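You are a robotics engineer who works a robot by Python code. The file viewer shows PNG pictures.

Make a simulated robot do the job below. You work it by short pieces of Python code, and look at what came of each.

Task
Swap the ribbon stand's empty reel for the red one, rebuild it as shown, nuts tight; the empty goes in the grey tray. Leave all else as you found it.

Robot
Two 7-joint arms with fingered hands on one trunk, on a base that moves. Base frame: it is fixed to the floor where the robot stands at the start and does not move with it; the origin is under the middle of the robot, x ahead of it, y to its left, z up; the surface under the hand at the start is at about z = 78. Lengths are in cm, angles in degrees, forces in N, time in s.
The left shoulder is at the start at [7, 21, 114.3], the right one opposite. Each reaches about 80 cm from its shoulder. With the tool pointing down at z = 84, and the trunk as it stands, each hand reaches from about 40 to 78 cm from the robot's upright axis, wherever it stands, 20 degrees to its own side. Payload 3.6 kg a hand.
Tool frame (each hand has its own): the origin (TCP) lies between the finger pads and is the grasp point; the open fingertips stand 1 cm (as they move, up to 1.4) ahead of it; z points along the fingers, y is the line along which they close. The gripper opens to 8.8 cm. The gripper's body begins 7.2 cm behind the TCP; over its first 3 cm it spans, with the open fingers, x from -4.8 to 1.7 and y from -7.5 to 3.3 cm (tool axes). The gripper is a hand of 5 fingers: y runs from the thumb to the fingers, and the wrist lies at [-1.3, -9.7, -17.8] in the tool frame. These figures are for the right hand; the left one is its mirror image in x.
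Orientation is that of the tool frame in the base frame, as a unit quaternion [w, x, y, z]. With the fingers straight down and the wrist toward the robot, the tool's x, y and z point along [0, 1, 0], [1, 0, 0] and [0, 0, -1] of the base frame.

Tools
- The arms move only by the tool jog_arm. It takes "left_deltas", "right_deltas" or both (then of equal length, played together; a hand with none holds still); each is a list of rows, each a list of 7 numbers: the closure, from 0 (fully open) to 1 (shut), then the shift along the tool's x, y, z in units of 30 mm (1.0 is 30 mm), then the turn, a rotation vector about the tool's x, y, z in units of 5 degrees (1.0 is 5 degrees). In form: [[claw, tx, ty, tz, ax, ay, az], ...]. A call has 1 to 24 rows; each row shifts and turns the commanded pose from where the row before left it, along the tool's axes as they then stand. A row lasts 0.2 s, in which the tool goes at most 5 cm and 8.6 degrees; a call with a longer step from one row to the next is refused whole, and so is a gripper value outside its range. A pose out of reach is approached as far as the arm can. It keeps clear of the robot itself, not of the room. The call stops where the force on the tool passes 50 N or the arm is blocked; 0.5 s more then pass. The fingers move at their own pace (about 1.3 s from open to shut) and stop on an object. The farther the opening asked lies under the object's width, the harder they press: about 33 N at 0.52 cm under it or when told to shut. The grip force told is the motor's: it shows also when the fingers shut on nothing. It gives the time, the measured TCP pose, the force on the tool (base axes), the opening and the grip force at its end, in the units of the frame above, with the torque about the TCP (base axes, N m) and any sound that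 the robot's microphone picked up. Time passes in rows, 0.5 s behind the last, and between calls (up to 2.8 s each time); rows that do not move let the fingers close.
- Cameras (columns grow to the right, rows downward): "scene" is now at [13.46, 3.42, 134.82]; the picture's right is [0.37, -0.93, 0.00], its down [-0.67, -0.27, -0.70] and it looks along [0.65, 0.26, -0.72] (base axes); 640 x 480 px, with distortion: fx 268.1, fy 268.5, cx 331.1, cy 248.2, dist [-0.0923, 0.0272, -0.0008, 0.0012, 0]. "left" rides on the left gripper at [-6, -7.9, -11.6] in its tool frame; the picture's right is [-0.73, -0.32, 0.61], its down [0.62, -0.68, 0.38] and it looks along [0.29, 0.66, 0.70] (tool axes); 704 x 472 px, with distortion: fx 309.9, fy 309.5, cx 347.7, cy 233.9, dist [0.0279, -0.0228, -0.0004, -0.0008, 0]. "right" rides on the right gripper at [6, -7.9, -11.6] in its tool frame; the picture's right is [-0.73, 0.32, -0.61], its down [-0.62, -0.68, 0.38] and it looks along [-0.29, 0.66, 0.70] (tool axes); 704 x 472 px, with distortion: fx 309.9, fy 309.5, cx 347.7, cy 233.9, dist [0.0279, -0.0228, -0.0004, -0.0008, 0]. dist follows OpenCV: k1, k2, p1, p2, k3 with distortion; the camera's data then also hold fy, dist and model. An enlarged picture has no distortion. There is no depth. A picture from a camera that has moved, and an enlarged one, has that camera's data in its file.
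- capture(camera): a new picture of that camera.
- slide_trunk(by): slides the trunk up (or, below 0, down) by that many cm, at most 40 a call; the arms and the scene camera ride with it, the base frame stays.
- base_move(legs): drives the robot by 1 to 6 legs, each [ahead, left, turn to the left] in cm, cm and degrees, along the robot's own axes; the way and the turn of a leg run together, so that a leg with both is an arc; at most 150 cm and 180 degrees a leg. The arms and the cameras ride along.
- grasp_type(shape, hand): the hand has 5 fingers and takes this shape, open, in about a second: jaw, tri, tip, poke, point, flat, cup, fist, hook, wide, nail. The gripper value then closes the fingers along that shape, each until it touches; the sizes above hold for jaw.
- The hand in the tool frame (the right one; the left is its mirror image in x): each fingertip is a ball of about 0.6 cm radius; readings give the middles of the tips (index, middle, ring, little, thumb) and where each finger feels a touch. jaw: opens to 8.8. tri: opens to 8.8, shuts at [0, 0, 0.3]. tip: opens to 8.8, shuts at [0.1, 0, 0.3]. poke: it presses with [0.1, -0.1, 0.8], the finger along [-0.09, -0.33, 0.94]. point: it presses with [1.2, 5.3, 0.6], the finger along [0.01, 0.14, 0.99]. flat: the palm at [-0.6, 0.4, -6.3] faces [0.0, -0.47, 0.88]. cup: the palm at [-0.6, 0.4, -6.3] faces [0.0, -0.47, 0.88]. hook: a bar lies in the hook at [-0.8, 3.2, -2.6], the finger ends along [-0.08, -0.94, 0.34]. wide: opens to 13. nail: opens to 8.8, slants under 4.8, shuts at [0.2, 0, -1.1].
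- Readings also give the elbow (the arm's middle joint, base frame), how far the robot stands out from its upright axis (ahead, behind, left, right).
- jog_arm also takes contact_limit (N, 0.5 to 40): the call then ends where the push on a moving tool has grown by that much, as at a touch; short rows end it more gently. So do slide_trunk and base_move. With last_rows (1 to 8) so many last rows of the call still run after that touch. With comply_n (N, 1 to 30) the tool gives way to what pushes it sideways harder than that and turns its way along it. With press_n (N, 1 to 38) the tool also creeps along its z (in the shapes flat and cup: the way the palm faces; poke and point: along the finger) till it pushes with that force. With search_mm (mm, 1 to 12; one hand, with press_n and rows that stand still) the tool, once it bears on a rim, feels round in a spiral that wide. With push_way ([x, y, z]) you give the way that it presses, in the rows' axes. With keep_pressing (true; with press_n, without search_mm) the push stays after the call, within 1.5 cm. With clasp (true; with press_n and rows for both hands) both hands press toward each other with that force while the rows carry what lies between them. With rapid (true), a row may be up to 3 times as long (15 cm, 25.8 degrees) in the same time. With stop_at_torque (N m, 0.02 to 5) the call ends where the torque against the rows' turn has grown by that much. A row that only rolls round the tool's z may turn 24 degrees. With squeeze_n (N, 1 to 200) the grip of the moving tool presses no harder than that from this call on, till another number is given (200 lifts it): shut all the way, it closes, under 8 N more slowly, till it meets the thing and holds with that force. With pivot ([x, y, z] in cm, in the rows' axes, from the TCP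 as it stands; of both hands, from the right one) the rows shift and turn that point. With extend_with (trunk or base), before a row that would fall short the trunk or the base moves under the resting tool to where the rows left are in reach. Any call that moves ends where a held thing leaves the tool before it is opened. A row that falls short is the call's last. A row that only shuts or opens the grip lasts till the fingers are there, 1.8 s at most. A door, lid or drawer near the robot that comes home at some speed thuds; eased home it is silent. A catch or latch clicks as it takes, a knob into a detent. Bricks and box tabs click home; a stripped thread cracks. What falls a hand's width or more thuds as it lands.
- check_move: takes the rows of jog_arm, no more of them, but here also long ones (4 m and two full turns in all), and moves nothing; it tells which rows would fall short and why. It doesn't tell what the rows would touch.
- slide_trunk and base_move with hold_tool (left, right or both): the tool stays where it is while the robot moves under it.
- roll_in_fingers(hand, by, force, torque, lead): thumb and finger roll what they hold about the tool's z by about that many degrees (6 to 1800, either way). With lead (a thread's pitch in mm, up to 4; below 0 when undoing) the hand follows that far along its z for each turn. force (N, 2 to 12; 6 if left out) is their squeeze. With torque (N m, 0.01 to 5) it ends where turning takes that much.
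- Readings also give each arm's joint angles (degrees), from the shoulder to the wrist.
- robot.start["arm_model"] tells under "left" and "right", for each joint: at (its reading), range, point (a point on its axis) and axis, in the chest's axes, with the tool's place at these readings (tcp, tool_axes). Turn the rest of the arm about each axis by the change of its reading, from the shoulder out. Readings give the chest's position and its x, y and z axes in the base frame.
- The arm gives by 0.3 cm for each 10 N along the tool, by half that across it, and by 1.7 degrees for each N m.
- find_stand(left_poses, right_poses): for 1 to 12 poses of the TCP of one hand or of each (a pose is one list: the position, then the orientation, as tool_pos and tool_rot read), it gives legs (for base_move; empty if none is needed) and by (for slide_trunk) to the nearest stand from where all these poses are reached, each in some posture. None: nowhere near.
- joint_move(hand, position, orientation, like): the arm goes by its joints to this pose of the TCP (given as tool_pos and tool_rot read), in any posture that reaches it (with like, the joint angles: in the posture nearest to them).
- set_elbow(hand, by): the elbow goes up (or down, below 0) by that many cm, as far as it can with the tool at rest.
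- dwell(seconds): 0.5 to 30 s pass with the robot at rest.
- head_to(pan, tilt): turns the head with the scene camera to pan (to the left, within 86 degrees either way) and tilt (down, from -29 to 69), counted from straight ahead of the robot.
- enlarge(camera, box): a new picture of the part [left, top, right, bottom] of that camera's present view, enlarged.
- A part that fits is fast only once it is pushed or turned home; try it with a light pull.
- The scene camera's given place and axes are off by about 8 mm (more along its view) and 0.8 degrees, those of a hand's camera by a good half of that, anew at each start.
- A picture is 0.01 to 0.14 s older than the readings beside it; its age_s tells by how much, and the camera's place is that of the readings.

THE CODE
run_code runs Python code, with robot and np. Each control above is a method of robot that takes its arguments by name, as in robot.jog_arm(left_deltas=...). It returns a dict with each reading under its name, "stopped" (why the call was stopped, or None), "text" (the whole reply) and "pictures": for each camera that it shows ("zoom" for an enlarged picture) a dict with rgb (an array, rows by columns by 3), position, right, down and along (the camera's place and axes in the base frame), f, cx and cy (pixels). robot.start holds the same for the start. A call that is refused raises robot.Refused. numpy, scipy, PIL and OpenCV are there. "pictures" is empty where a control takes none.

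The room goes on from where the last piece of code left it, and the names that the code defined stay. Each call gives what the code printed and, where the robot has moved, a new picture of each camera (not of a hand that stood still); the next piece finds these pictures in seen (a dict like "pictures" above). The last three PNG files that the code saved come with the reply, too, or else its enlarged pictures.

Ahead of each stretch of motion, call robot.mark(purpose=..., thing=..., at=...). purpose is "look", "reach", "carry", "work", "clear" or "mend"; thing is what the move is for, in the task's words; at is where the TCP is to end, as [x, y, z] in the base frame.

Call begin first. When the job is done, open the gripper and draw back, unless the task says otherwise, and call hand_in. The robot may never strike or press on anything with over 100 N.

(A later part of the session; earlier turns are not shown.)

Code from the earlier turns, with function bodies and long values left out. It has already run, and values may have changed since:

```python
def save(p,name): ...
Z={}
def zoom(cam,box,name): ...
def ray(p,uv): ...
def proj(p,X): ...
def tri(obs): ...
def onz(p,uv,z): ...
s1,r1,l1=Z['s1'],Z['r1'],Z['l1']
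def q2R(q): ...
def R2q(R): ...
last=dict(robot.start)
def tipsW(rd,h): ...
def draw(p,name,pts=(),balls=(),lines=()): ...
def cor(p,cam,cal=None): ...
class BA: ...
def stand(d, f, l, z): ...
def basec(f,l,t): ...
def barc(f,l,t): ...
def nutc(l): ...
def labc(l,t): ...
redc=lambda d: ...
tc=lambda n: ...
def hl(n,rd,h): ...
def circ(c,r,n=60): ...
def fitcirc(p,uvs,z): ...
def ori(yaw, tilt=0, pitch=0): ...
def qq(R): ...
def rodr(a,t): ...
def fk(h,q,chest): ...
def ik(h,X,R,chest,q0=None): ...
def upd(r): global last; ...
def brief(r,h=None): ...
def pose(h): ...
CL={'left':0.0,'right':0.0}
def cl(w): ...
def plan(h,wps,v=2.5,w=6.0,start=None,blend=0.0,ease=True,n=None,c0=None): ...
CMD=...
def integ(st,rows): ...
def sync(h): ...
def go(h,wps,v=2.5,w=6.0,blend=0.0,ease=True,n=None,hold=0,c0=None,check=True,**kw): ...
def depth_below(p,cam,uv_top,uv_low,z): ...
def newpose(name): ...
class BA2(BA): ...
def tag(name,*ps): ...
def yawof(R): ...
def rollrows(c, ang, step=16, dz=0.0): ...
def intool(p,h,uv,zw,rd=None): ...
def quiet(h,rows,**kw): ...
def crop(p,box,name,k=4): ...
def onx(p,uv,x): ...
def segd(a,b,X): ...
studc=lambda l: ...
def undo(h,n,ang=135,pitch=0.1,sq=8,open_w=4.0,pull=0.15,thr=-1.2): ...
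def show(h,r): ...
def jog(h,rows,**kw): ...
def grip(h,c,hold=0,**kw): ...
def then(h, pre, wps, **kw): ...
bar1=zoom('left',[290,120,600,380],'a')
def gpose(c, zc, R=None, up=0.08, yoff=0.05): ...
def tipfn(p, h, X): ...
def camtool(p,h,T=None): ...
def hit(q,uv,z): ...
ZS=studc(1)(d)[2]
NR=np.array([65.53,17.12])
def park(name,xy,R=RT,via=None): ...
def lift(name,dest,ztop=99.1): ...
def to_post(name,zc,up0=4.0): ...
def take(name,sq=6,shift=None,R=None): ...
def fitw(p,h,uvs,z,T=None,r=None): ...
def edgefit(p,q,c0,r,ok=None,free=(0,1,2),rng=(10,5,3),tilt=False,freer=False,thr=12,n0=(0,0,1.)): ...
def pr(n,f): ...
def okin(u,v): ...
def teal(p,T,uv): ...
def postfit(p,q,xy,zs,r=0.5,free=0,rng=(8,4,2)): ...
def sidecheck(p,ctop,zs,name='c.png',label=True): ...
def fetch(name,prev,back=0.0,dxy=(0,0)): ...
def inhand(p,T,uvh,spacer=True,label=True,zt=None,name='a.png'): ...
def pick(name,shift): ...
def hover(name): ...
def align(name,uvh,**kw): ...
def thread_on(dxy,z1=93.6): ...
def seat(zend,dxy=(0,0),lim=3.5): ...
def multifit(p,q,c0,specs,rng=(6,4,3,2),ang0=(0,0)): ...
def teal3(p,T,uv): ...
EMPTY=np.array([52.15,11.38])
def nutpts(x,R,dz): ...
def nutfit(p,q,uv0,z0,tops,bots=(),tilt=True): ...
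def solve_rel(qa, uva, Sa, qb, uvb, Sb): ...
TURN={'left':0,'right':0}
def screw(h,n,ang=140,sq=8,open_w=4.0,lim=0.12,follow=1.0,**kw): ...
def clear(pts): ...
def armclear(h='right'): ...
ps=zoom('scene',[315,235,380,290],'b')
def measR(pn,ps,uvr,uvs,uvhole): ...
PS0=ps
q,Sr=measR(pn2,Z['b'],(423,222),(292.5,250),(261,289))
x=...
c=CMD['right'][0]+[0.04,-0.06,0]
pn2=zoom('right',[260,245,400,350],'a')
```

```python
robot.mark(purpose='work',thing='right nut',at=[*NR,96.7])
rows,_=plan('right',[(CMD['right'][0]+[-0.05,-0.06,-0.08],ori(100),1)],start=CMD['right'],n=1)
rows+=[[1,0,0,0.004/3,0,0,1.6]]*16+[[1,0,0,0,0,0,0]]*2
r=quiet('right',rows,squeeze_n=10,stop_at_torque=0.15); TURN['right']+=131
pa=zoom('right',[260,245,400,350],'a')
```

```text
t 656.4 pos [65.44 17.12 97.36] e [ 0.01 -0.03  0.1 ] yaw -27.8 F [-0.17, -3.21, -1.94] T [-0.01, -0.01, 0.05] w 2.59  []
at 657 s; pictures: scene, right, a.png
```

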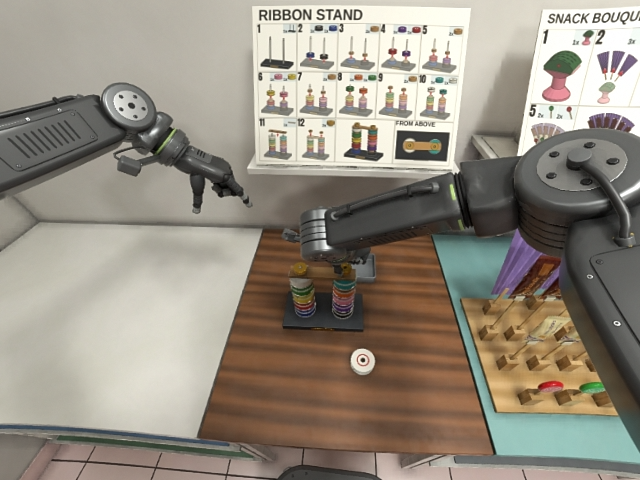

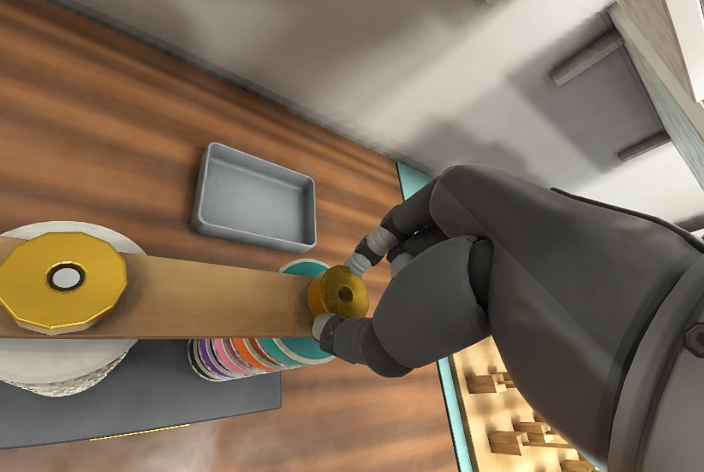

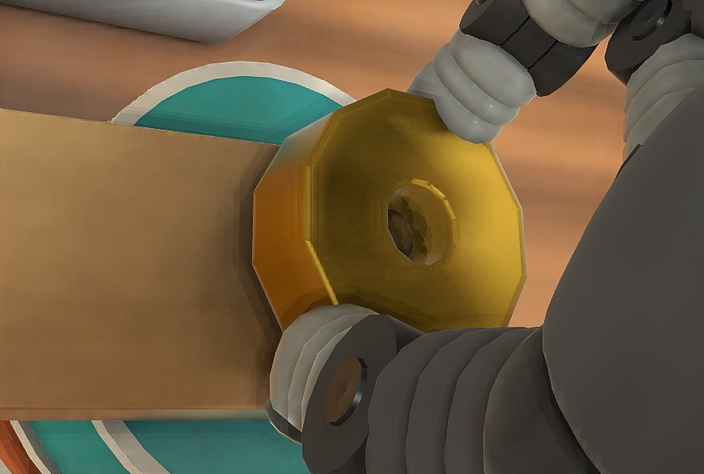

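```python
def screw(h,n,ang=140,sq=8,open_w=4.0,lim=0.11,follow=1.0,shift=None,**kw):
    for i in range(n):
        co=cl(open_w)
        rows=[[co,0,0,0,0,0,0]]+rollrows(co,-ang,step=21)+[[1,0,0,0,0,0,0]]+rollrows(1,ang,step=16,dz=follow*0.1*ang/360)
        if shift is not None and i==0: rows[1][1:4]=list(CMD[h][1].T@np.array(shift)/3)
        r=quiet(h,rows,squeeze_n=sq,**kw); TURN[h]+=ang
        if r.get('stopped') or np.linalg.norm(pose(h)[0]-CMD[h][0])>0.5 or np.linalg.norm(last[h+'_wrist_force'])>7 or abs(last[h+'_ft_torque'][2])>lim: print('halt'); return 'halt'
screw('right',5,ang=133,shift=[0.03,-0.08,-0.2])
pa=zoom('right',[260,245,400,350],'a'); print(TURN)
```

```text
t 665.6 pos [65.43 17.13 97.1 ] e [-0.03  0.06  0.07] yaw -28.2 F [3.9, 1.9, 1.1] T [0.0, -0.02, 0.04] w 2.17  []
t 672.8 pos [65.49 17.1  97.01] e [0.03 0.03 0.02] yaw -28.2 F [0.7, 4.5, 0.7] T [0.03, 0.04, 0.04] w 2.64  []
t 680.1 pos [65.44 17.15 97.01] e [-0.02  0.08  0.06] yaw -28.2 F [0.6, 3.5, -0.2] T [0.01, 0.02, 0.05] w 2.31  []
t 687.2 pos [65.42 17.12 97.  ] e [-0.04  0.05  0.08] yaw -28.3 F [2.7, 0.5, 0.7] T [-0.01, 0.02, 0.06] w 2.23  []
t 694.0 pos [65.41 16.99 96.93] e [-0.05 -0.08  0.05] yaw -28.4 F [1.9, 1.2, -0.2] T [0.02, -0.07, 0.03] w 2.29  []
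{'left': 1539, 'right': 796}
at 694 s; pictures: scene, right, a.png
```

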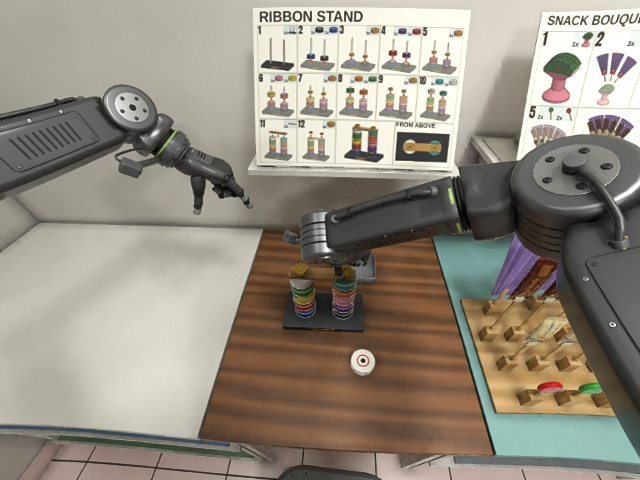

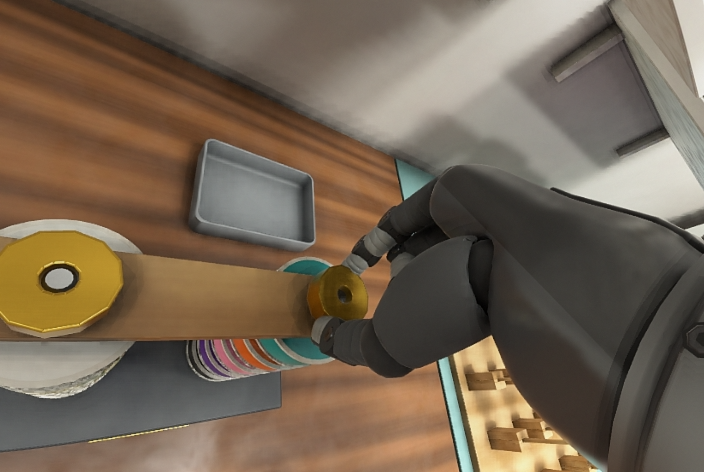

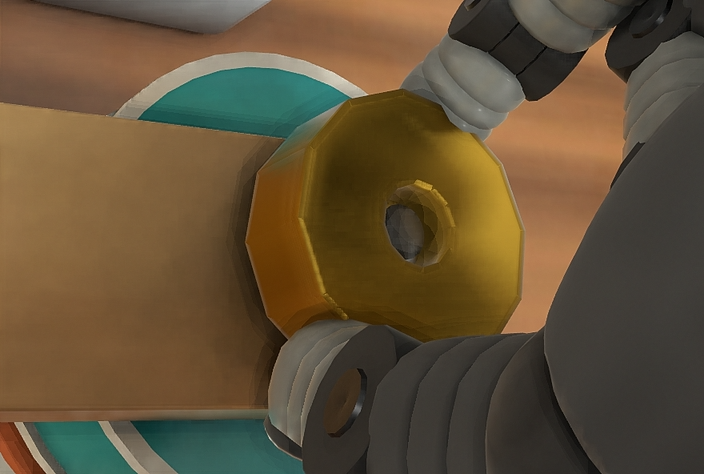

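```python
screw('right',5,ang=133,shift=[0.06,0.06,-0.03],lim=0.1)
pa=zoom('right',[260,245,400,350],'a'); print(TURN)
```

```text
t 703.0 pos [65.57 17.12 96.84] e [ 0.05 -0.01  0.03] yaw -28.4 F [-1.3, 1.9, 0.2] T [-0.01, 0.04, 0.05] w 2.52  []
t 709.9 pos [65.39 17.11 96.83] e [-0.13 -0.02  0.06] yaw -28.3 F [-1.0, 0.4, 0.3] T [0.04, 0.05, 0.04] w 2.54  []
t 716.8 pos [65.37 17.13 96.84] e [-0.15 -0.    0.1 ] yaw -28.4 F [1.8, 0.1, 1.6] T [-0.02, 0.0, 0.04] w 2.48  []
t 723.6 pos [65.58 17.01 96.8 ] e [ 0.06 -0.12  0.1 ] yaw -28.4 F [1.4, -0.8, 1.1] T [0.01, -0.01, 0.04] w 2.4  []
t 730.5 pos [65.51 17.05 96.78] e [-0.01 -0.08  0.12] yaw -28.4 F [1.0, -0.2, -0.4] T [0.02, -0.03, 0.08] w 2.2  []
{'left': 1539, 'right': 1461}
at 731 s; pictures: scene, a.png
```

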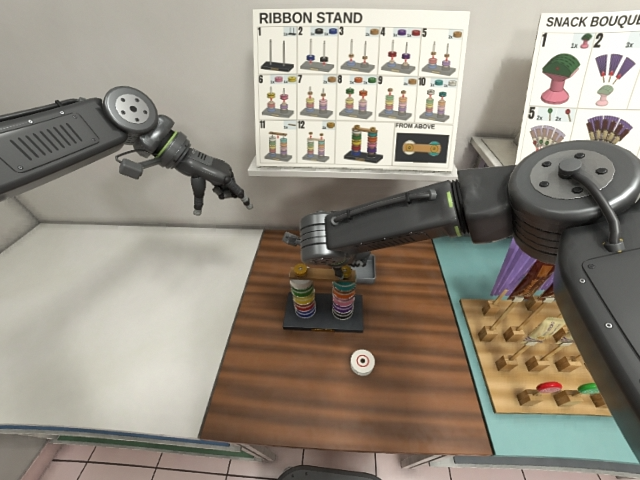

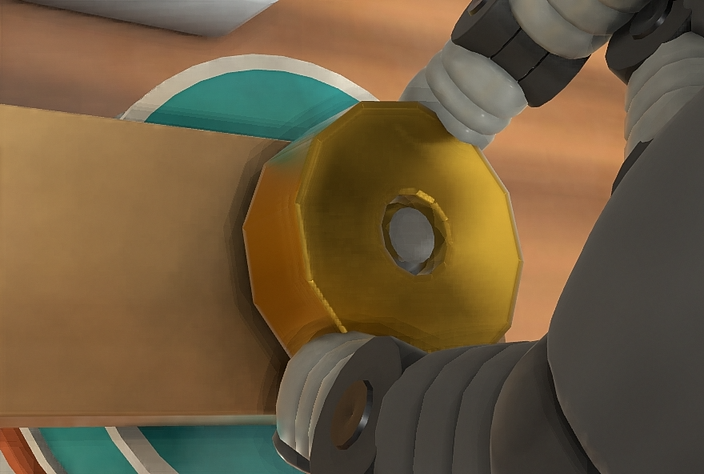

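```python
co=cl(4.0)
r=quiet('right',[[co,0,0,0,0,0,0]]+rollrows(co,-108,step=19,dz=0.1)+[[1,0,0,0,0,0,0]]*2,squeeze_n=15)
pb=zoom('right',[260,245,400,350],'b')
r=jog('right',[[1,0,0,0,0,0,0.8]]*24,stop_at_torque=0.15)
pa=zoom('right',[260,245,400,350],'a')
```

```text
t 737.6 pos [65.58 17.06 96.63] e [ 0.06 -0.07  0.07] yaw 79.3 F [1.31, -0.73, 0.33] T [0.02, 0.01, -0.1] w 2.4  []
t 742.7 right pos [65.47 17.12 96.65] yaw,pitch,tilt 39.3 0.2 0.1 F [0.0, -1.6, -0.3] T [0.01, -0.04, 0.16] w 2.19 gf 14.7 q [101.9, 20.1, -120.5, 98.6, 62.9, -36.0, 58.1] elb [47.97, -14.38, 127.6] chest z 122.84
    right_fingertips: [[0.04, 1.73, 0.28], [-0.64, -0.26, -4.95], [-2.12, -0.39, -5.47], [-3.15, -0.53, -5.85], [0.05, -1.79, 0.22]]
    right_touch: [[0.02, 1.52, 0.34], -, -, -, [-0.03, -1.42, 0.2]]
   STOPPED: stopped in row 11 (right hand): the torque grew by the amount asked; the commanded pose is now the measured on
    cmd [65.52 17.13 96.56] meas-cmd [-0.05 -0.01  0.09] [-0.1  0.2 55.3]
at 743 s; pictures: scene, right, b.png, a.png
```

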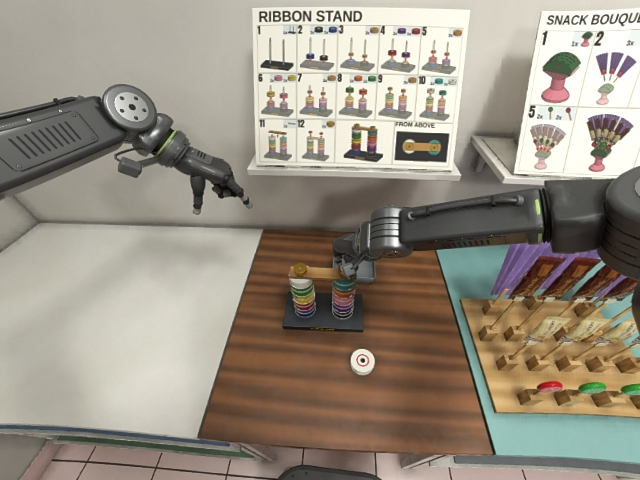

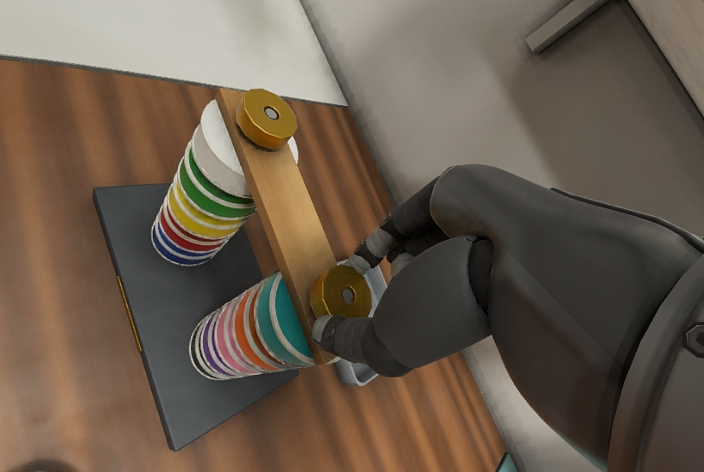

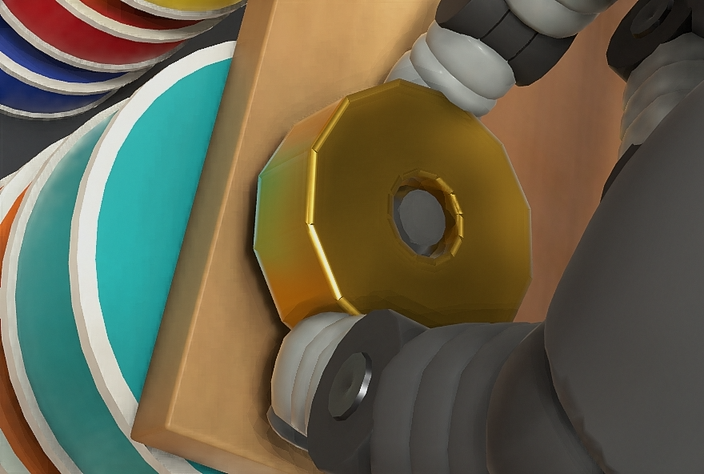

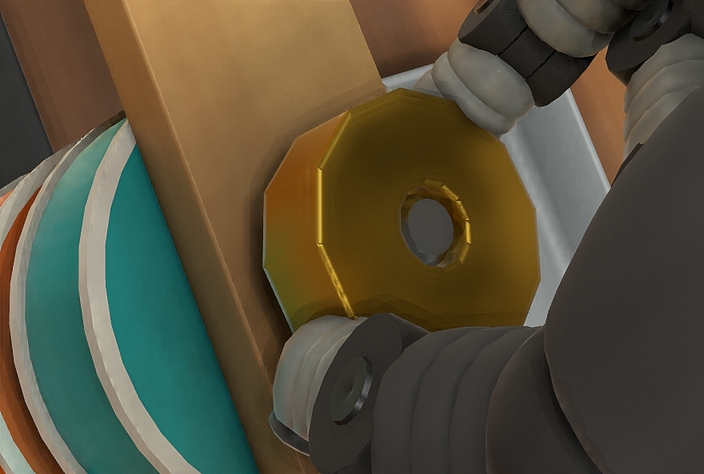

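```python
CMD['right']=(np.array([65.5,17.11,96.65]),ori(39.3))
tl=zoom('left',[330,170,430,290],'a')
qa=cor(tl,'left'); qb=cor(PS0,'scene'); qc=cor(bar1,'left')
draw(qa,'a.png',lines=[[[75.7,8.5,81.5],[85,8.6,81.5],[85,21,81.5],[75.7,21,81.5],[75.7,8.5,81.5]]])
draw(qb,'b.png',lines=[[[75.7,8.5,81.5],[85,8.6,81.5],[85,21,81.5],[75.7,21,81.5],[75.7,8.5,81.5]]])
draw(cor(r1,'right'),'c.png',lines=[[[75.7,8.5,81.5],[85,8.6,81.5],[85,21,81.5],[75.7,21,81.5],[75.7,8.5,81.5]]])
```

```text
at 745 s; pictures: a.png, b.png, c.png
```

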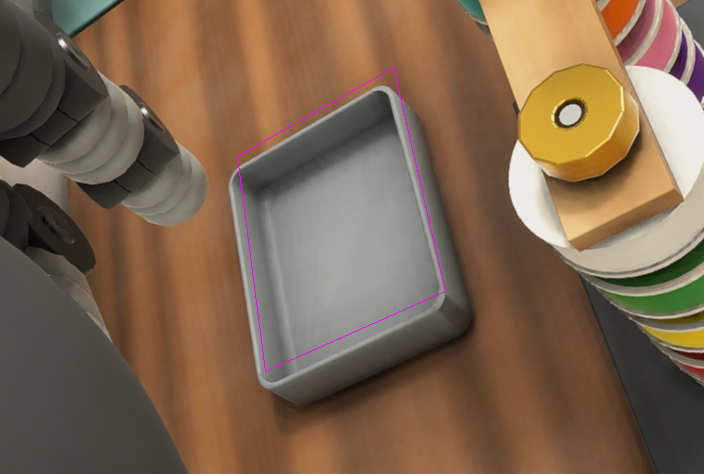

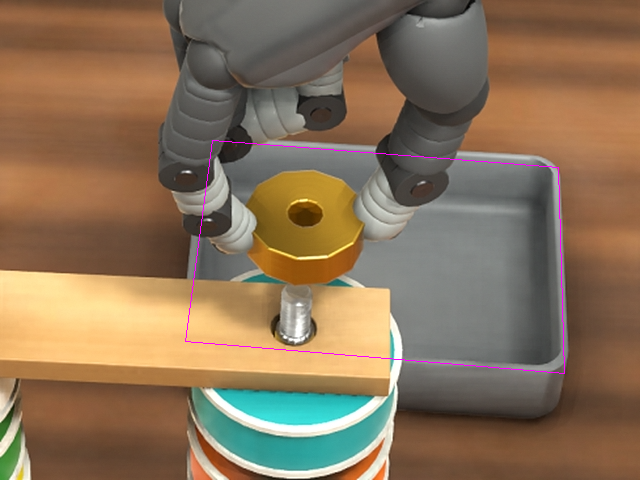

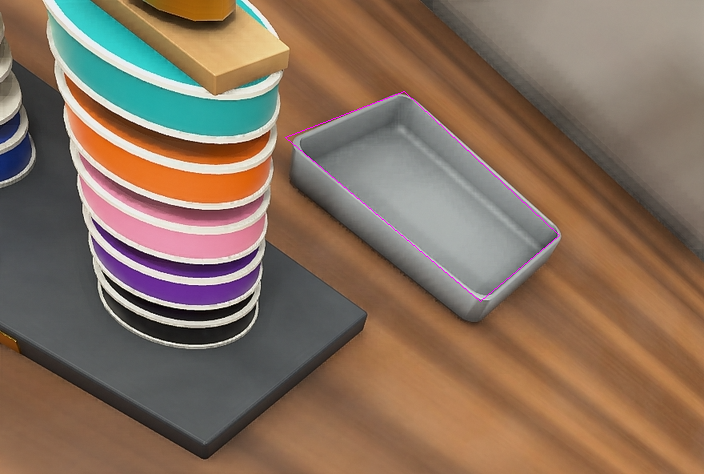

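```python
qr1=cor(r1,'right')
print('FR',tri([(qa,(389,86)),(qb,(564,367)),(qr1,(483,299))]))
print('BR',tri([(qa,(230,176)),(qb,(555,159)),(qr1,(561,236))]))
print('BL',tri([(qa,(265,388)),(qr1,(402,94))]))
print('FL',tri([(qa,(443,304)),(qr1,(292,142))]))
for cz in (114.4,110):
  ch=np.array([12.2,15.1,cz])
  for X,yaw in [([80.6,14,79.6],45),([80.6,14,79.6],52),([80.6,14,88],50),([76,9,98],50)]:
    q,e,m,pts=ik('right',np.array(X),ori(yaw),ch); print(cz,X,yaw,q.round(0),e.round(2),'m',m.round(),pts[3].round(0),pts[5].round(0),clear(pts))
```

```text
FR (array([76.52,  8.57, 80.77]), [0.11, 0.15, 0.1])
BR (array([86.19,  8.69, 80.59]), [0.02, 0.1, 0.1])
BL (array([85.56, 21.37, 80.79]), [0.05, 0.05])
FL (array([76.25, 21.08, 80.82]), [0.03, 0.03])
114.4 [80.6, 14, 79.6] 45 [ 66.  -0. -61.  27.  71. -47. -29.] 0.0 m 23.0 [ 48.  -3. 103.] [75.  6. 97.] [18. 22. 19. 23. 24. 26.]
114.4 [80.6, 14, 79.6] 52 [ 70.  -7. -52.  11.  74. -49. -49.] 0.17 m 9.0 [ 48.  -0. 106.] [75.  6. 97.] [21. 25. 21. 23. 27. 30.]
114.4 [80.6, 14, 88] 50 [ 73.   6. -66.  40.  77. -56. -24.] 0.0 m 25.0 [ 49.  -7. 107.] [ 75.   6. 106.] [15. 19. 15. 18. 23. 26.]
114.4 [76, 9, 98] 50 [ 84.  26. -77.  70.  86. -62.  -8.] 0.0 m 19.0 [ 48. -17. 112.] [ 71.   1. 116.] [13. 14.  9. 12. 23. 24.]
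110 [80.6, 14, 79.6] 45 [ 69.   5. -65.  38.  71. -52. -20.] 0.0 m 28.0 [ 48.  -6. 100.] [75.  6. 97.] [15. 19. 19. 22. 20. 23.]
110 [80.6, 14, 79.6] 52 [ 70.   2. -61.  31.  76. -54. -34.] 0.0 m 25.0 [ 48.  -4. 101.] [76.  6. 97.] [17. 20. 19. 22. 21. 24.]
110 [80.6, 14, 88] 50 [ 78.   8. -69.  43.  80. -59. -21.] 0.0 m 22.0 [ 49.  -7. 105.] [ 75.   6. 106.] [14. 17. 15. 18. 21. 24.]
110 [76, 9, 98] 50 [ 90.  26. -79.  69.  91. -64.  -7.] 0.0 m 17.0 [ 48. -17. 111.] [ 71.   1. 116.] [11. 13.  9. 12. 21. 23.]
at 745 s; pictures: none, as the robot has not moved
```

```python
c=CMD['right'][0]; RE=ori(48)
robot.mark(purpose='clear',thing='right nut',at=[62,16,101.5])
r=then('right',cl(4.6),[(c+[0,0,3],ori(41),cl(5.5)),([62,16,101.5],ori(44),cl(7.5))],v=[1.3,1.8],blend=0.5,ease=False)
robot.mark(purpose='reach',thing='empty reel',at=[*EMPTY,79.3])
show('right',robot.grasp_type(shape='tri',hand='right')); CL['right']=0
r=go('right',[([54,12.5,100],RE,cl(8)),([*EMPTY,92],RE,cl(7.4)),([*EMPTY,84],RE,cl(7.2)),([*EMPTY,82],RE,cl(7.2))],v=[2.4,2.4,2.4,1.2],blend=1.0); armclear()
p=zoom('right',[230,210,420,390],'a')
```

```text
t 748.0 right pos [ 62.04  16.06 101.32] yaw,pitch,tilt 43.8 0.0 0.3 F [0.2, 0.5, 0.5] T [0.02, 0.02, 0.0] w 7.54 gf 0.0 q [108.8, 25.6, -119.4, 109.0, 67.7, -37.6, 54.1] elb [46.64, -17.06, 130.89] chest z 123.08
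    right_fingertips: [[0.0, 4.36, 0.36], [-0.79, -0.27, -3.88], [-2.15, -0.59, -4.69], [-3.0, -0.79, -5.25], [-0.02, -4.38, 0.32]]
    cmd [ 62.   16.  101.5] meas-cmd [ 0.04  0.06 -0.18] [-0.2 -0.2 -0.2]
t 749.0 right pos [ 61.99  16.04 101.36] yaw,pitch,tilt 43.8 0.1 0.3 F [-0.4, 0.0, -0.1] T [0.02, 0.0, 0.0] w 8.53 gf 0.0 q [108.9, 25.6, -119.4, 109.1, 67.8, -37.7, 54.1] elb [46.64, -17.06, 130.89] chest z 123.08
    right_fingertips: [[0.66, 4.74, 0.31], [-0.66, 4.6, 0.41], [-2.15, -0.59, -4.69], [-3.0, -0.79, -5.25], [0.02, -5.04, 0.13]]
t 752.5 right pos [51.95 11.38 81.97] yaw,pitch,tilt 47.8 0.0 -0.0 F [0.0, 0.5, 0.0] T [0.0, 0.03, 0.0] w 7.08 gf 0.0 q [77.8, 34.9, -122.7, 116.3, 18.9, -40.2, 71.8] elb [44.66, -21.56, 115.34] chest z 122.49
    right_fingertips: [[0.74, 4.18, 0.35], [-0.74, 4.23, 0.28], [-2.15, -0.59, -4.69], [-3.0, -0.79, -5.25], [0.05, -4.25, 0.21]]
    cmd [52.15 11.38 82.  ] meas-cmd [-0.2   0.   -0.03] [ 0.   0.  -0.2]
elbow [ 45. -22. 115.] wrist [ 46.   3. 100.] clear [14. 15. 16. 23. 22. 24.]
at 753 s; pictures: scene, right, a.png
```

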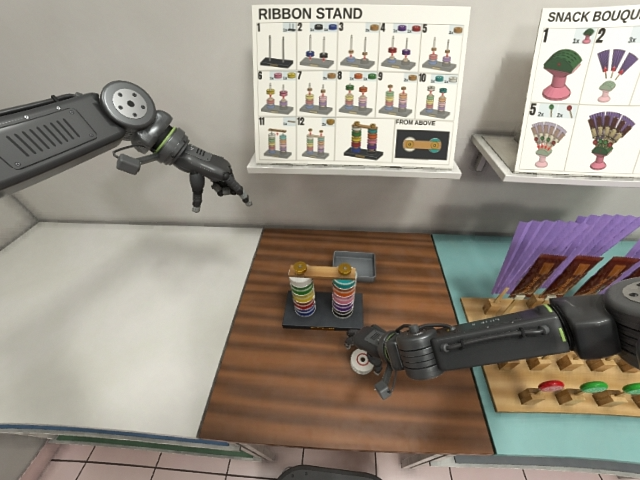

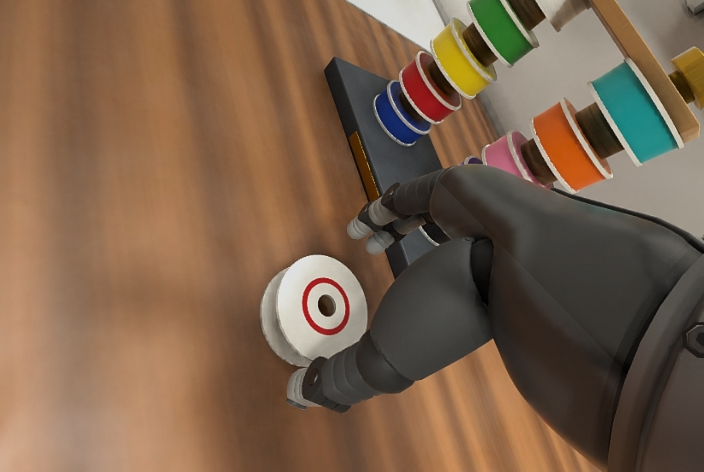

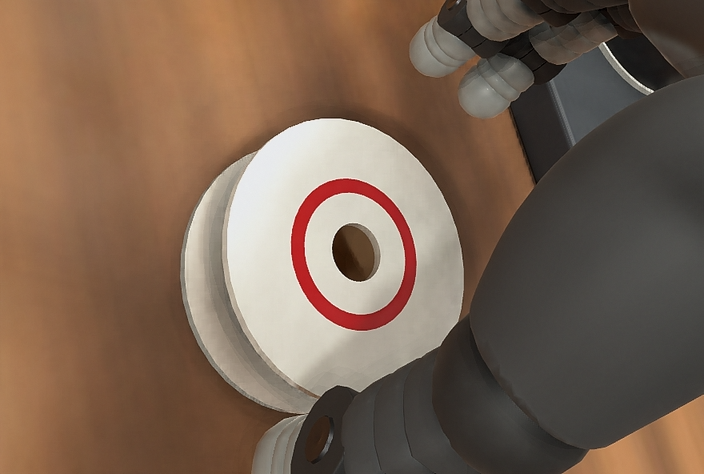

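```python
import inspect
print(hit(camtool(Z['a'],'right',CMD['right']),(356,252),80.0))
print(CMD)
from PIL import Image
Image.fromarray(robot.capture(camera='scene')['pictures']['scene']['rgb']).save('s.png')
Image.fromarray(robot.capture(camera='right')['pictures']['right']['rgb']).save('r.png')
```

```text
[52.42934768 11.34881987 80.        ]
{'right': (array([52.15, 11.38, 82.  ]), array([[-0.74314483,  0.66913061,  0.        ],
       [ 0.66913061,  0.74314483,  0.        ],
       [ 0.        ,  0.        , -1.        ]])), 'left': (array([ 65.58,  40.99, 111.73]), array([[ 9.61334618e-01,  2.75382286e-01, -5.90326451e-04],
       [ 2.75362275e-01, -9.61286591e-01, -1.01836315e-02],
       [-3.37186464e-03,  9.62732391e-03, -9.99947971e-01]]))}
at 755 s; pictures: s.png, r.png
```

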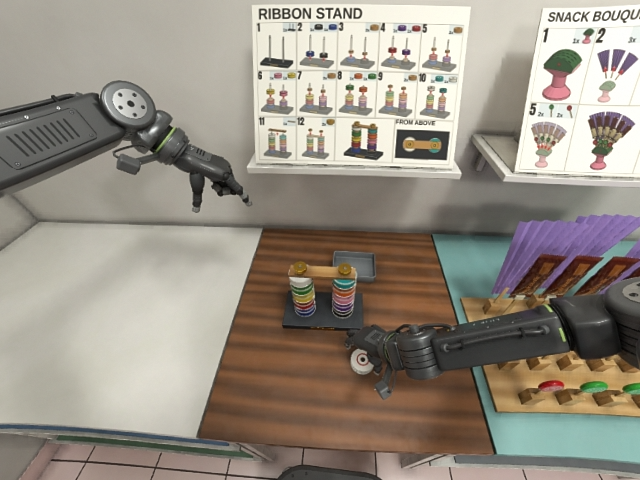

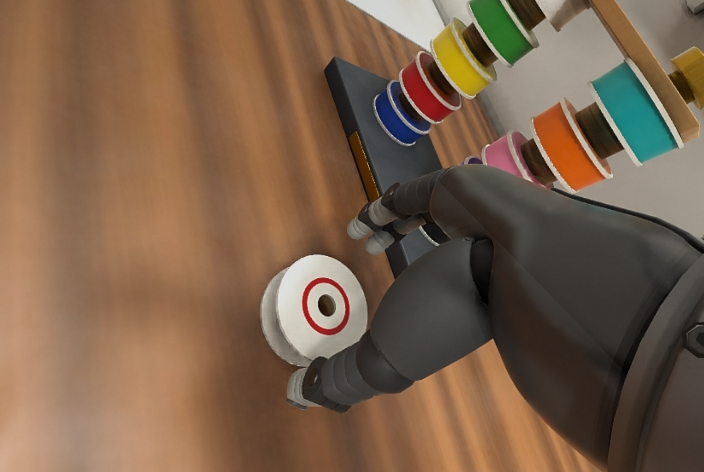

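```python
RE=ori(48)
robot.mark(purpose='reach',thing='empty reel',at=[52.3,11.36,79.25])
r=go('right',[(np.array([52.3,11.36,79.25]),RE,CL['right'])],v=1.0,contact_limit=4)
if not r.get('stopped'):
    rows=[[c,0,0,0,0,0,0] for c in (cl(6.3),cl(5.6),cl(5.0),1.0)]
    jog('right',rows,squeeze_n=5)
armclear()
```

```text
t 757.0 right pos [52.18 11.29 79.22] yaw,pitch,tilt 47.8 0.0 -0.0 F [0.0, 0.4, 0.6] T [-0.02, 0.02, -0.02] w 7.08 gf 0.1 q [74.9, 33.4, -123.4, 112.1, 15.7, -38.1, 73.4] elb [44.85, -21.04, 113.35] chest z 122.09
    right_fingertips: [[0.74, 4.18, 0.35], [-0.74, 4.23, 0.28], [-2.15, -0.59, -4.69], [-3.0, -0.79, -5.25], [0.05, -4.25, 0.21]]
    cmd [52.3  11.36 79.25] meas-cmd [-0.12 -0.07 -0.03] [ 0.   0.  -0.2]
t 759.8 right pos [52.19 11.28 79.22] yaw,pitch,tilt 47.8 -0.0 0.1 F [-0.4, 0.3, 0.7] T [-0.01, 0.03, 0.0] w 4.08 gf 5.4 q [74.9, 33.5, -123.4, 112.1, 15.6, -38.2, 73.4] elb [44.85, -21.04, 113.35] chest z 122.08
    right_mean force: [0.21, -0.15, -0.12]
    right_fingertips: [[0.7, 2.47, 0.26], [-0.75, 2.78, 0.3], [-2.13, -0.56, -4.72], [-3.13, -0.7, -5.34], [-0.06, -2.8, 0.17]]
    right_touch: [[0.71, 2.54, -0.6], [-0.46, 2.68, 1.02], -, -, [0.11, -2.62, -0.23]]
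    cmd [52.3  11.36 79.25] meas-cmd [-0.11 -0.08 -0.03] [-0.  -0.1 -0.2]
elbow [ 45. -21. 114.] wrist [46.  3. 97.] clear [13. 14. 16. 23. 20. 22.]
at 760 s; pictures: scene, right
```

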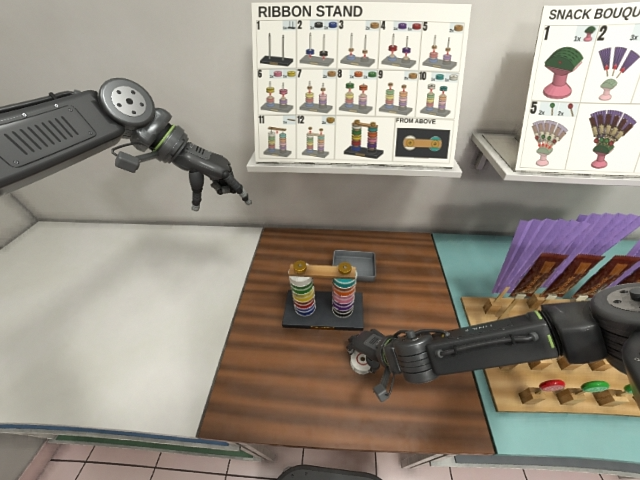

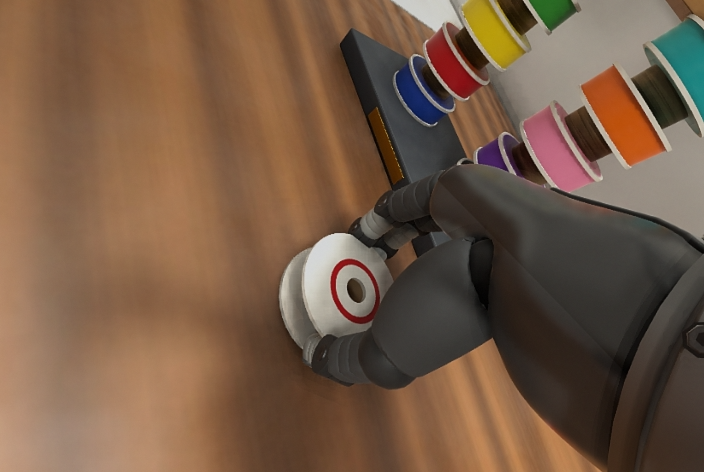

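```python
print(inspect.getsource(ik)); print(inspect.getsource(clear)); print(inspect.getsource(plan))
ch=np.array(last['chest position']); print(ch)
for yaw in (45,50,55,60):
  for X in ([81,13.8,79.6],[81,13.8,100]):
    for cz in (122,116,113,111,108):
        c=ch.copy(); c[2]=cz
        try:
            out=ik('right',np.array(X,float),ori(yaw),c)
            print(yaw,X[2],cz,out)
        except Exception as e: print('err',e); break
```

```text
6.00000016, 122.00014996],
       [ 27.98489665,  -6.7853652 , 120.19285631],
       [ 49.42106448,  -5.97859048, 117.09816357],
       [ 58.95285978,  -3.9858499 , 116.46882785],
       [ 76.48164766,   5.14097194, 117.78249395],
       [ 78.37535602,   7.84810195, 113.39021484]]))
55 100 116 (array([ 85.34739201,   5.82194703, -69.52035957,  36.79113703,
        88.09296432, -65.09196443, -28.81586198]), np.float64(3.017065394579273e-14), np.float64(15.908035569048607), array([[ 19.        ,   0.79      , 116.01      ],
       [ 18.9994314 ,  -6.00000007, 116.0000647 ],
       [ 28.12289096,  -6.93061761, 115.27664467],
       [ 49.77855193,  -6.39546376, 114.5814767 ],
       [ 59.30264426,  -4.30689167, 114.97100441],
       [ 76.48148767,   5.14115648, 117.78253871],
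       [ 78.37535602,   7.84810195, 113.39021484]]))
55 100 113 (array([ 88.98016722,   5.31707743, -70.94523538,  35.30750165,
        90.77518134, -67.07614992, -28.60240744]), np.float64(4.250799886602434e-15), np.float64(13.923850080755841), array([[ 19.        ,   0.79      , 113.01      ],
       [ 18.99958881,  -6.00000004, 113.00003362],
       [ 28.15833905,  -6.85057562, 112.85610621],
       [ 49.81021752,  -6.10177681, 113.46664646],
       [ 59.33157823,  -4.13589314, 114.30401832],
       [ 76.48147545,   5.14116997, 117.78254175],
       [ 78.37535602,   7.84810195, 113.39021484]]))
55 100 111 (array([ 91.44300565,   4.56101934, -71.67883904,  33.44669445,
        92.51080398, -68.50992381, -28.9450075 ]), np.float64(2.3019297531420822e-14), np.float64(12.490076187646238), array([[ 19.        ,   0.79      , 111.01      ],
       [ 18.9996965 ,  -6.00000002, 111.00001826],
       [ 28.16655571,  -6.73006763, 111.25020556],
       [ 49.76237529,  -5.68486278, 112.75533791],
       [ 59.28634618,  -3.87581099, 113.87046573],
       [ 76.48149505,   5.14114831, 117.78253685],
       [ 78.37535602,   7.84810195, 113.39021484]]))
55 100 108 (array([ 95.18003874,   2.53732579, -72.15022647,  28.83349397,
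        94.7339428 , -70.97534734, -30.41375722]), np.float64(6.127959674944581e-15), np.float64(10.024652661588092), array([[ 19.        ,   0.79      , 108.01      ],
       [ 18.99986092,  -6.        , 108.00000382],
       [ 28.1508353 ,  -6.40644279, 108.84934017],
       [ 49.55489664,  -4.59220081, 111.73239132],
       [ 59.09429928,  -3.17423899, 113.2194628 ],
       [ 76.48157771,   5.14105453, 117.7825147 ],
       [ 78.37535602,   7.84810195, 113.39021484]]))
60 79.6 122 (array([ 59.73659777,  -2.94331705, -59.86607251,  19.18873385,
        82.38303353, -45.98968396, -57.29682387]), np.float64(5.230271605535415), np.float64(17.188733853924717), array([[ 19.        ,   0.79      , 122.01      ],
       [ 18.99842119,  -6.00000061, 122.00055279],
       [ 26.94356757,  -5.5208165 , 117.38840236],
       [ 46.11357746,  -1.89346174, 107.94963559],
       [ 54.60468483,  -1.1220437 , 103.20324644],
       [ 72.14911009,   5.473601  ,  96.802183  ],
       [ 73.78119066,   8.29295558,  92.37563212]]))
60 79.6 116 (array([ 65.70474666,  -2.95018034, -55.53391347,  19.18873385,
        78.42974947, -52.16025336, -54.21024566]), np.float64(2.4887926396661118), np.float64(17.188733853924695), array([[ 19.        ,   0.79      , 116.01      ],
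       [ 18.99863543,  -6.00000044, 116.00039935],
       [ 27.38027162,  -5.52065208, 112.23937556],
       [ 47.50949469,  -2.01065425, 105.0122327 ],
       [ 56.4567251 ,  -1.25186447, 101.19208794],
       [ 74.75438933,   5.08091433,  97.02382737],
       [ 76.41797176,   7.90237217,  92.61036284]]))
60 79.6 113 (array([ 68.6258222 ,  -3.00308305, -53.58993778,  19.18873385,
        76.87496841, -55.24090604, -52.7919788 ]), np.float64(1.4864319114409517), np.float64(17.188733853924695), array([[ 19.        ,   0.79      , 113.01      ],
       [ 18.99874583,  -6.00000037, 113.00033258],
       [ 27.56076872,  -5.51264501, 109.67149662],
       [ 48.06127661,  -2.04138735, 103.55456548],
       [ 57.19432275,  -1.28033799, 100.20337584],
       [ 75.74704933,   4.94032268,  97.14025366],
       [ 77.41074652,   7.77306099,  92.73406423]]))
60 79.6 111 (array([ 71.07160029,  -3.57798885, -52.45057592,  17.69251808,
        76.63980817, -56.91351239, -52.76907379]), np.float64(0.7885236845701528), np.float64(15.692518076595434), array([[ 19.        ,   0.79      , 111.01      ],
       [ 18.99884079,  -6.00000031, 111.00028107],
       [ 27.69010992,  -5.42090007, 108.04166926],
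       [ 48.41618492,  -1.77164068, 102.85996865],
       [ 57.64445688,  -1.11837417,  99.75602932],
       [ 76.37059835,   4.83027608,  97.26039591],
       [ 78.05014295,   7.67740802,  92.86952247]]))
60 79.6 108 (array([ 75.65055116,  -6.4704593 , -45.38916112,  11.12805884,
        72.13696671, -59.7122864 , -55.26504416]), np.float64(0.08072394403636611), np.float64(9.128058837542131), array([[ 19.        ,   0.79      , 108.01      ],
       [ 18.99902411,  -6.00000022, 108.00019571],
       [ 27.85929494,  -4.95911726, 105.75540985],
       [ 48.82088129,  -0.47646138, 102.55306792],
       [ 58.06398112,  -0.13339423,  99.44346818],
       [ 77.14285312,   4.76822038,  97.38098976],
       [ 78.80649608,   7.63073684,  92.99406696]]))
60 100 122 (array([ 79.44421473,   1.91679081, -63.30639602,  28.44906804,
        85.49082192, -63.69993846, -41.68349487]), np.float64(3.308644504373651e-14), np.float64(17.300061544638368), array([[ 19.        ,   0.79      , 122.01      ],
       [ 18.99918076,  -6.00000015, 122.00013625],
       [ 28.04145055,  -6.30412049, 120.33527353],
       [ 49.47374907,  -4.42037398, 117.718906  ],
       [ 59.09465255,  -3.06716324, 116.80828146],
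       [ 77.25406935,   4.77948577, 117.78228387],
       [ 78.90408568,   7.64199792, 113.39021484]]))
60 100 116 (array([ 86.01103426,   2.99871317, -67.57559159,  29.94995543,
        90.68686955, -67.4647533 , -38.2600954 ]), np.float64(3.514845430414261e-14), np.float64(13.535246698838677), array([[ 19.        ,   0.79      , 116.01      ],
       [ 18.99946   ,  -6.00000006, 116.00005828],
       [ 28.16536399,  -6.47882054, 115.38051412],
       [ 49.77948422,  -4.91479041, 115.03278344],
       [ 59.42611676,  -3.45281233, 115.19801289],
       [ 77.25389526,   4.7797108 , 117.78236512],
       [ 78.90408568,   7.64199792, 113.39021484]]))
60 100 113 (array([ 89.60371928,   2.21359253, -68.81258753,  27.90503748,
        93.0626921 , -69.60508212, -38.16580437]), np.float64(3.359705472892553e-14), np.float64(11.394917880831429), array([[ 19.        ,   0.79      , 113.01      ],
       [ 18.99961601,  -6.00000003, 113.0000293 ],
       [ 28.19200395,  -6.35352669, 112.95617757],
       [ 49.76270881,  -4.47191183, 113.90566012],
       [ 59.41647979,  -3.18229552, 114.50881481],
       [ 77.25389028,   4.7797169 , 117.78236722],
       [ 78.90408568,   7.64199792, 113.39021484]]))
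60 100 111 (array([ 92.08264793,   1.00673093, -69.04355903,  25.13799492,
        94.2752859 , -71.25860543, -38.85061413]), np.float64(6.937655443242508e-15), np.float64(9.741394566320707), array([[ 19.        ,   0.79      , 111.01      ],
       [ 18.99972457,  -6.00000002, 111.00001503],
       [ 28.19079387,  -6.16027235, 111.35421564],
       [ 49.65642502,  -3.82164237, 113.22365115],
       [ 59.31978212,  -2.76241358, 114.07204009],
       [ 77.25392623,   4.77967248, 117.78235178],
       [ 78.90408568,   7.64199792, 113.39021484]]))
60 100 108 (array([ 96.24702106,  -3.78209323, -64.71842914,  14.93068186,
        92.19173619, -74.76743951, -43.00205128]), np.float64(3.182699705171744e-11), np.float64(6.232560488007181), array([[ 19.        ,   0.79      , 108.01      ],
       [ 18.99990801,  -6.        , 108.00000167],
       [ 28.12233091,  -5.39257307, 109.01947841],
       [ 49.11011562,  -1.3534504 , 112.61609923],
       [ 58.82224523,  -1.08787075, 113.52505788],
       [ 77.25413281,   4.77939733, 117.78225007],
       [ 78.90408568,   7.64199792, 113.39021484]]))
at 760 s; pictures: none, as the robot has not moved
```

```python
post=np.array([65.53,17.12])
for yaw in (40,45,50):
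  R=ori(yaw)
  for X in ([80.7,13.8,79.6],[80.7,13.8,100]):
    X=np.array(X); cam=X+R@np.array([6,-7.9,-11.6])
    for cz in (122,114,111,108):
        c=ch.copy(); c[2]=cz
        q,err,mar,pts=ik('right',X,R,c)
        print(yaw,X[2],cz,'err %.2f mar %.0f'%(err,mar),'elb',pts[3].round(0),'clear',clear(pts),'cam',cam.round(1),'d post %.1f'%np.linalg.norm(cam[:2]-post))
```

```text
40 79.6 122 err 2.54 mar 20 elb [ 46.  -2. 108.] clear [20. 24. 20. 23. 27. 30.] cam [70.8 13.3 91.2] d post 6.5
40 79.6 114 err 0.00 mar 26 elb [ 48.  -5. 103.] clear [17. 20. 19. 22. 22. 25.] cam [70.8 13.3 91.2] d post 6.5
40 79.6 111 err 0.00 mar 29 elb [ 48.  -6. 101.] clear [15. 19. 19. 22. 19. 22.] cam [70.8 13.3 91.2] d post 6.5
40 79.6 108 err 0.00 mar 28 elb [48. -7. 99.] clear [14. 18. 19. 22. 18. 21.] cam [70.8 13.3 91.2] d post 6.5
40 100.0 122 err 0.00 mar 24 elb [ 49.  -9. 117.] clear [19. 22. 15. 17. 30. 32.] cam [ 70.8  13.3 111.6] d post 6.5
40 100.0 114 err 0.00 mar 19 elb [ 50.  -9. 114.] clear [17. 19. 14. 16. 27. 29.] cam [ 70.8  13.3 111.6] d post 6.5
40 100.0 111 err 0.00 mar 17 elb [ 50.  -9. 113.] clear [17. 19. 14. 16. 26. 29.] cam [ 70.8  13.3 111.6] d post 6.5
40 100.0 108 err 0.00 mar 15 elb [ 50.  -8. 112.] clear [16. 19. 14. 16. 26. 28.] cam [ 70.8  13.3 111.6] d post 6.5
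45 79.6 122 err 3.05 mar 0 elb [ 46.   2. 110.] clear [24. 28. 22. 24. 32. 34.] cam [70.9 12.5 91.2] d post 7.1
45 79.6 114 err 0.00 mar 23 elb [ 48.  -4. 103.] clear [18. 21. 19. 22. 23. 26.] cam [70.9 12.5 91.2] d post 7.1
45 79.6 111 err 0.00 mar 27 elb [ 48.  -6. 101.] clear [16. 19. 19. 22. 20. 23.] cam [70.9 12.5 91.2] d post 7.1
45 79.6 108 err 0.00 mar 28 elb [49. -7. 99.] clear [15. 18. 19. 22. 18. 21.] cam [70.9 12.5 91.2] d post 7.1
45 100.0 122 err 0.00 mar 23 elb [ 49.  -8. 117.] clear [20. 22. 15. 16. 30. 32.] cam [ 70.9  12.5 111.6] d post 7.1
45 100.0 114 err 0.00 mar 18 elb [ 50.  -8. 114.] clear [17. 20. 14. 16. 28. 29.] cam [ 70.9  12.5 111.6] d post 7.1
45 100.0 111 err 0.00 mar 16 elb [ 50.  -8. 112.] clear [17. 19. 14. 16. 27. 29.] cam [ 70.9  12.5 111.6] d post 7.1
45 100.0 108 err 0.00 mar 14 elb [ 50.  -7. 111.] clear [17. 19. 14. 16. 26. 28.] cam [ 70.9  12.5 111.6] d post 7.1
50 79.6 122 err 3.54 mar 3 elb [ 46.   2. 110.] clear [23. 27. 22. 24. 31. 34.] cam [71.  11.6 91.2] d post 7.8
50 79.6 114 err 0.00 mar 16 elb [ 48.  -2. 104.] clear [20. 23. 20. 23. 25. 28.] cam [71.  11.6 91.2] d post 7.8
50 79.6 111 err 0.00 mar 25 elb [ 48.  -4. 101.] clear [17. 20. 19. 22. 21. 24.] cam [71.  11.6 91.2] d post 7.8
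50 79.6 108 err 0.00 mar 26 elb [49. -6. 99.] clear [15. 19. 19. 22. 19. 22.] cam [71.  11.6 91.2] d post 7.8
50 100.0 122 err 0.00 mar 22 elb [ 49.  -8. 117.] clear [20. 22. 16. 16. 31. 33.] cam [ 71.   11.6 111.6] d post 7.8
50 100.0 114 err 0.00 mar 17 elb [ 50.  -8. 114.] clear [18. 20. 14. 16. 28. 30.] cam [ 71.   11.6 111.6] d post 7.8
50 100.0 111 err 0.00 mar 15 elb [ 50.  -7. 112.] clear [17. 20. 14. 16. 27. 29.] cam [ 71.   11.6 111.6] d post 7.8
50 100.0 108 err 0.00 mar 13 elb [ 50.  -7. 111.] clear [17. 20. 15. 16. 26. 29.] cam [ 71.   11.6 111.6] d post 7.8
at 760 s; pictures: none, as the robot has not moved
```

```python
TR=np.array([81.2,13.9,79.3]); RT=ori(49)
robot.mark(purpose='carry',thing='empty reel',at=list(TR))
A=np.array
r=go('right',[(A([52.3,11.36,93.0]),RE,1.0),(A([57,11.7,100.5]),RE,1.0),(A([66,12.5,101.5]),RE,1.0),(A([77,13.5,101.0]),RT,1.0),(A([TR[0],TR[1],98.5]),RT,1.0)],v=3.0,blend=3.0)
armclear()
```

```text
t 764.5 right pos [80.94 14.14 98.11] yaw,pitch,tilt 47.3 -6.0 3.3 F [-4.5, -1.0, -10.1] T [0.8, -0.95, -0.28] w 3.79 gf 5.1 q [90.7, 12.9, -108.6, 53.8, 106.8, -32.5, -12.1] elb [49.47, -10.2, 121.48] chest z 122.21
    right_fingertips: [[0.68, 2.36, 0.38], [-0.67, 2.31, 0.31], [-2.03, -0.5, -5.49], [-3.1, -0.48, -5.76], [0.0, -2.55, 0.22]]
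    right_touch: [[0.71, 2.72, -0.2], [-0.69, 2.72, -0.32], -, -, [-0.02, -2.55, -0.35]]
    stops so far: 1, the hardest at 64 N
   STOPPED: stopped in row 18 (right hand): the force on the tool passed its limit at 64 N (the readings are from after th
    cmd [81.2 13.9 98.5] meas-cmd [-0.26  0.24 -0.39] [ 2.2 -6.5 -1.9]
elbow [ 49. -10. 122.] wrist [ 73.   6. 115.] clear [23. 24. 16. 16. 34. 36.]
at 765 s; hardest force stop 64 N; pictures: scene, right
```

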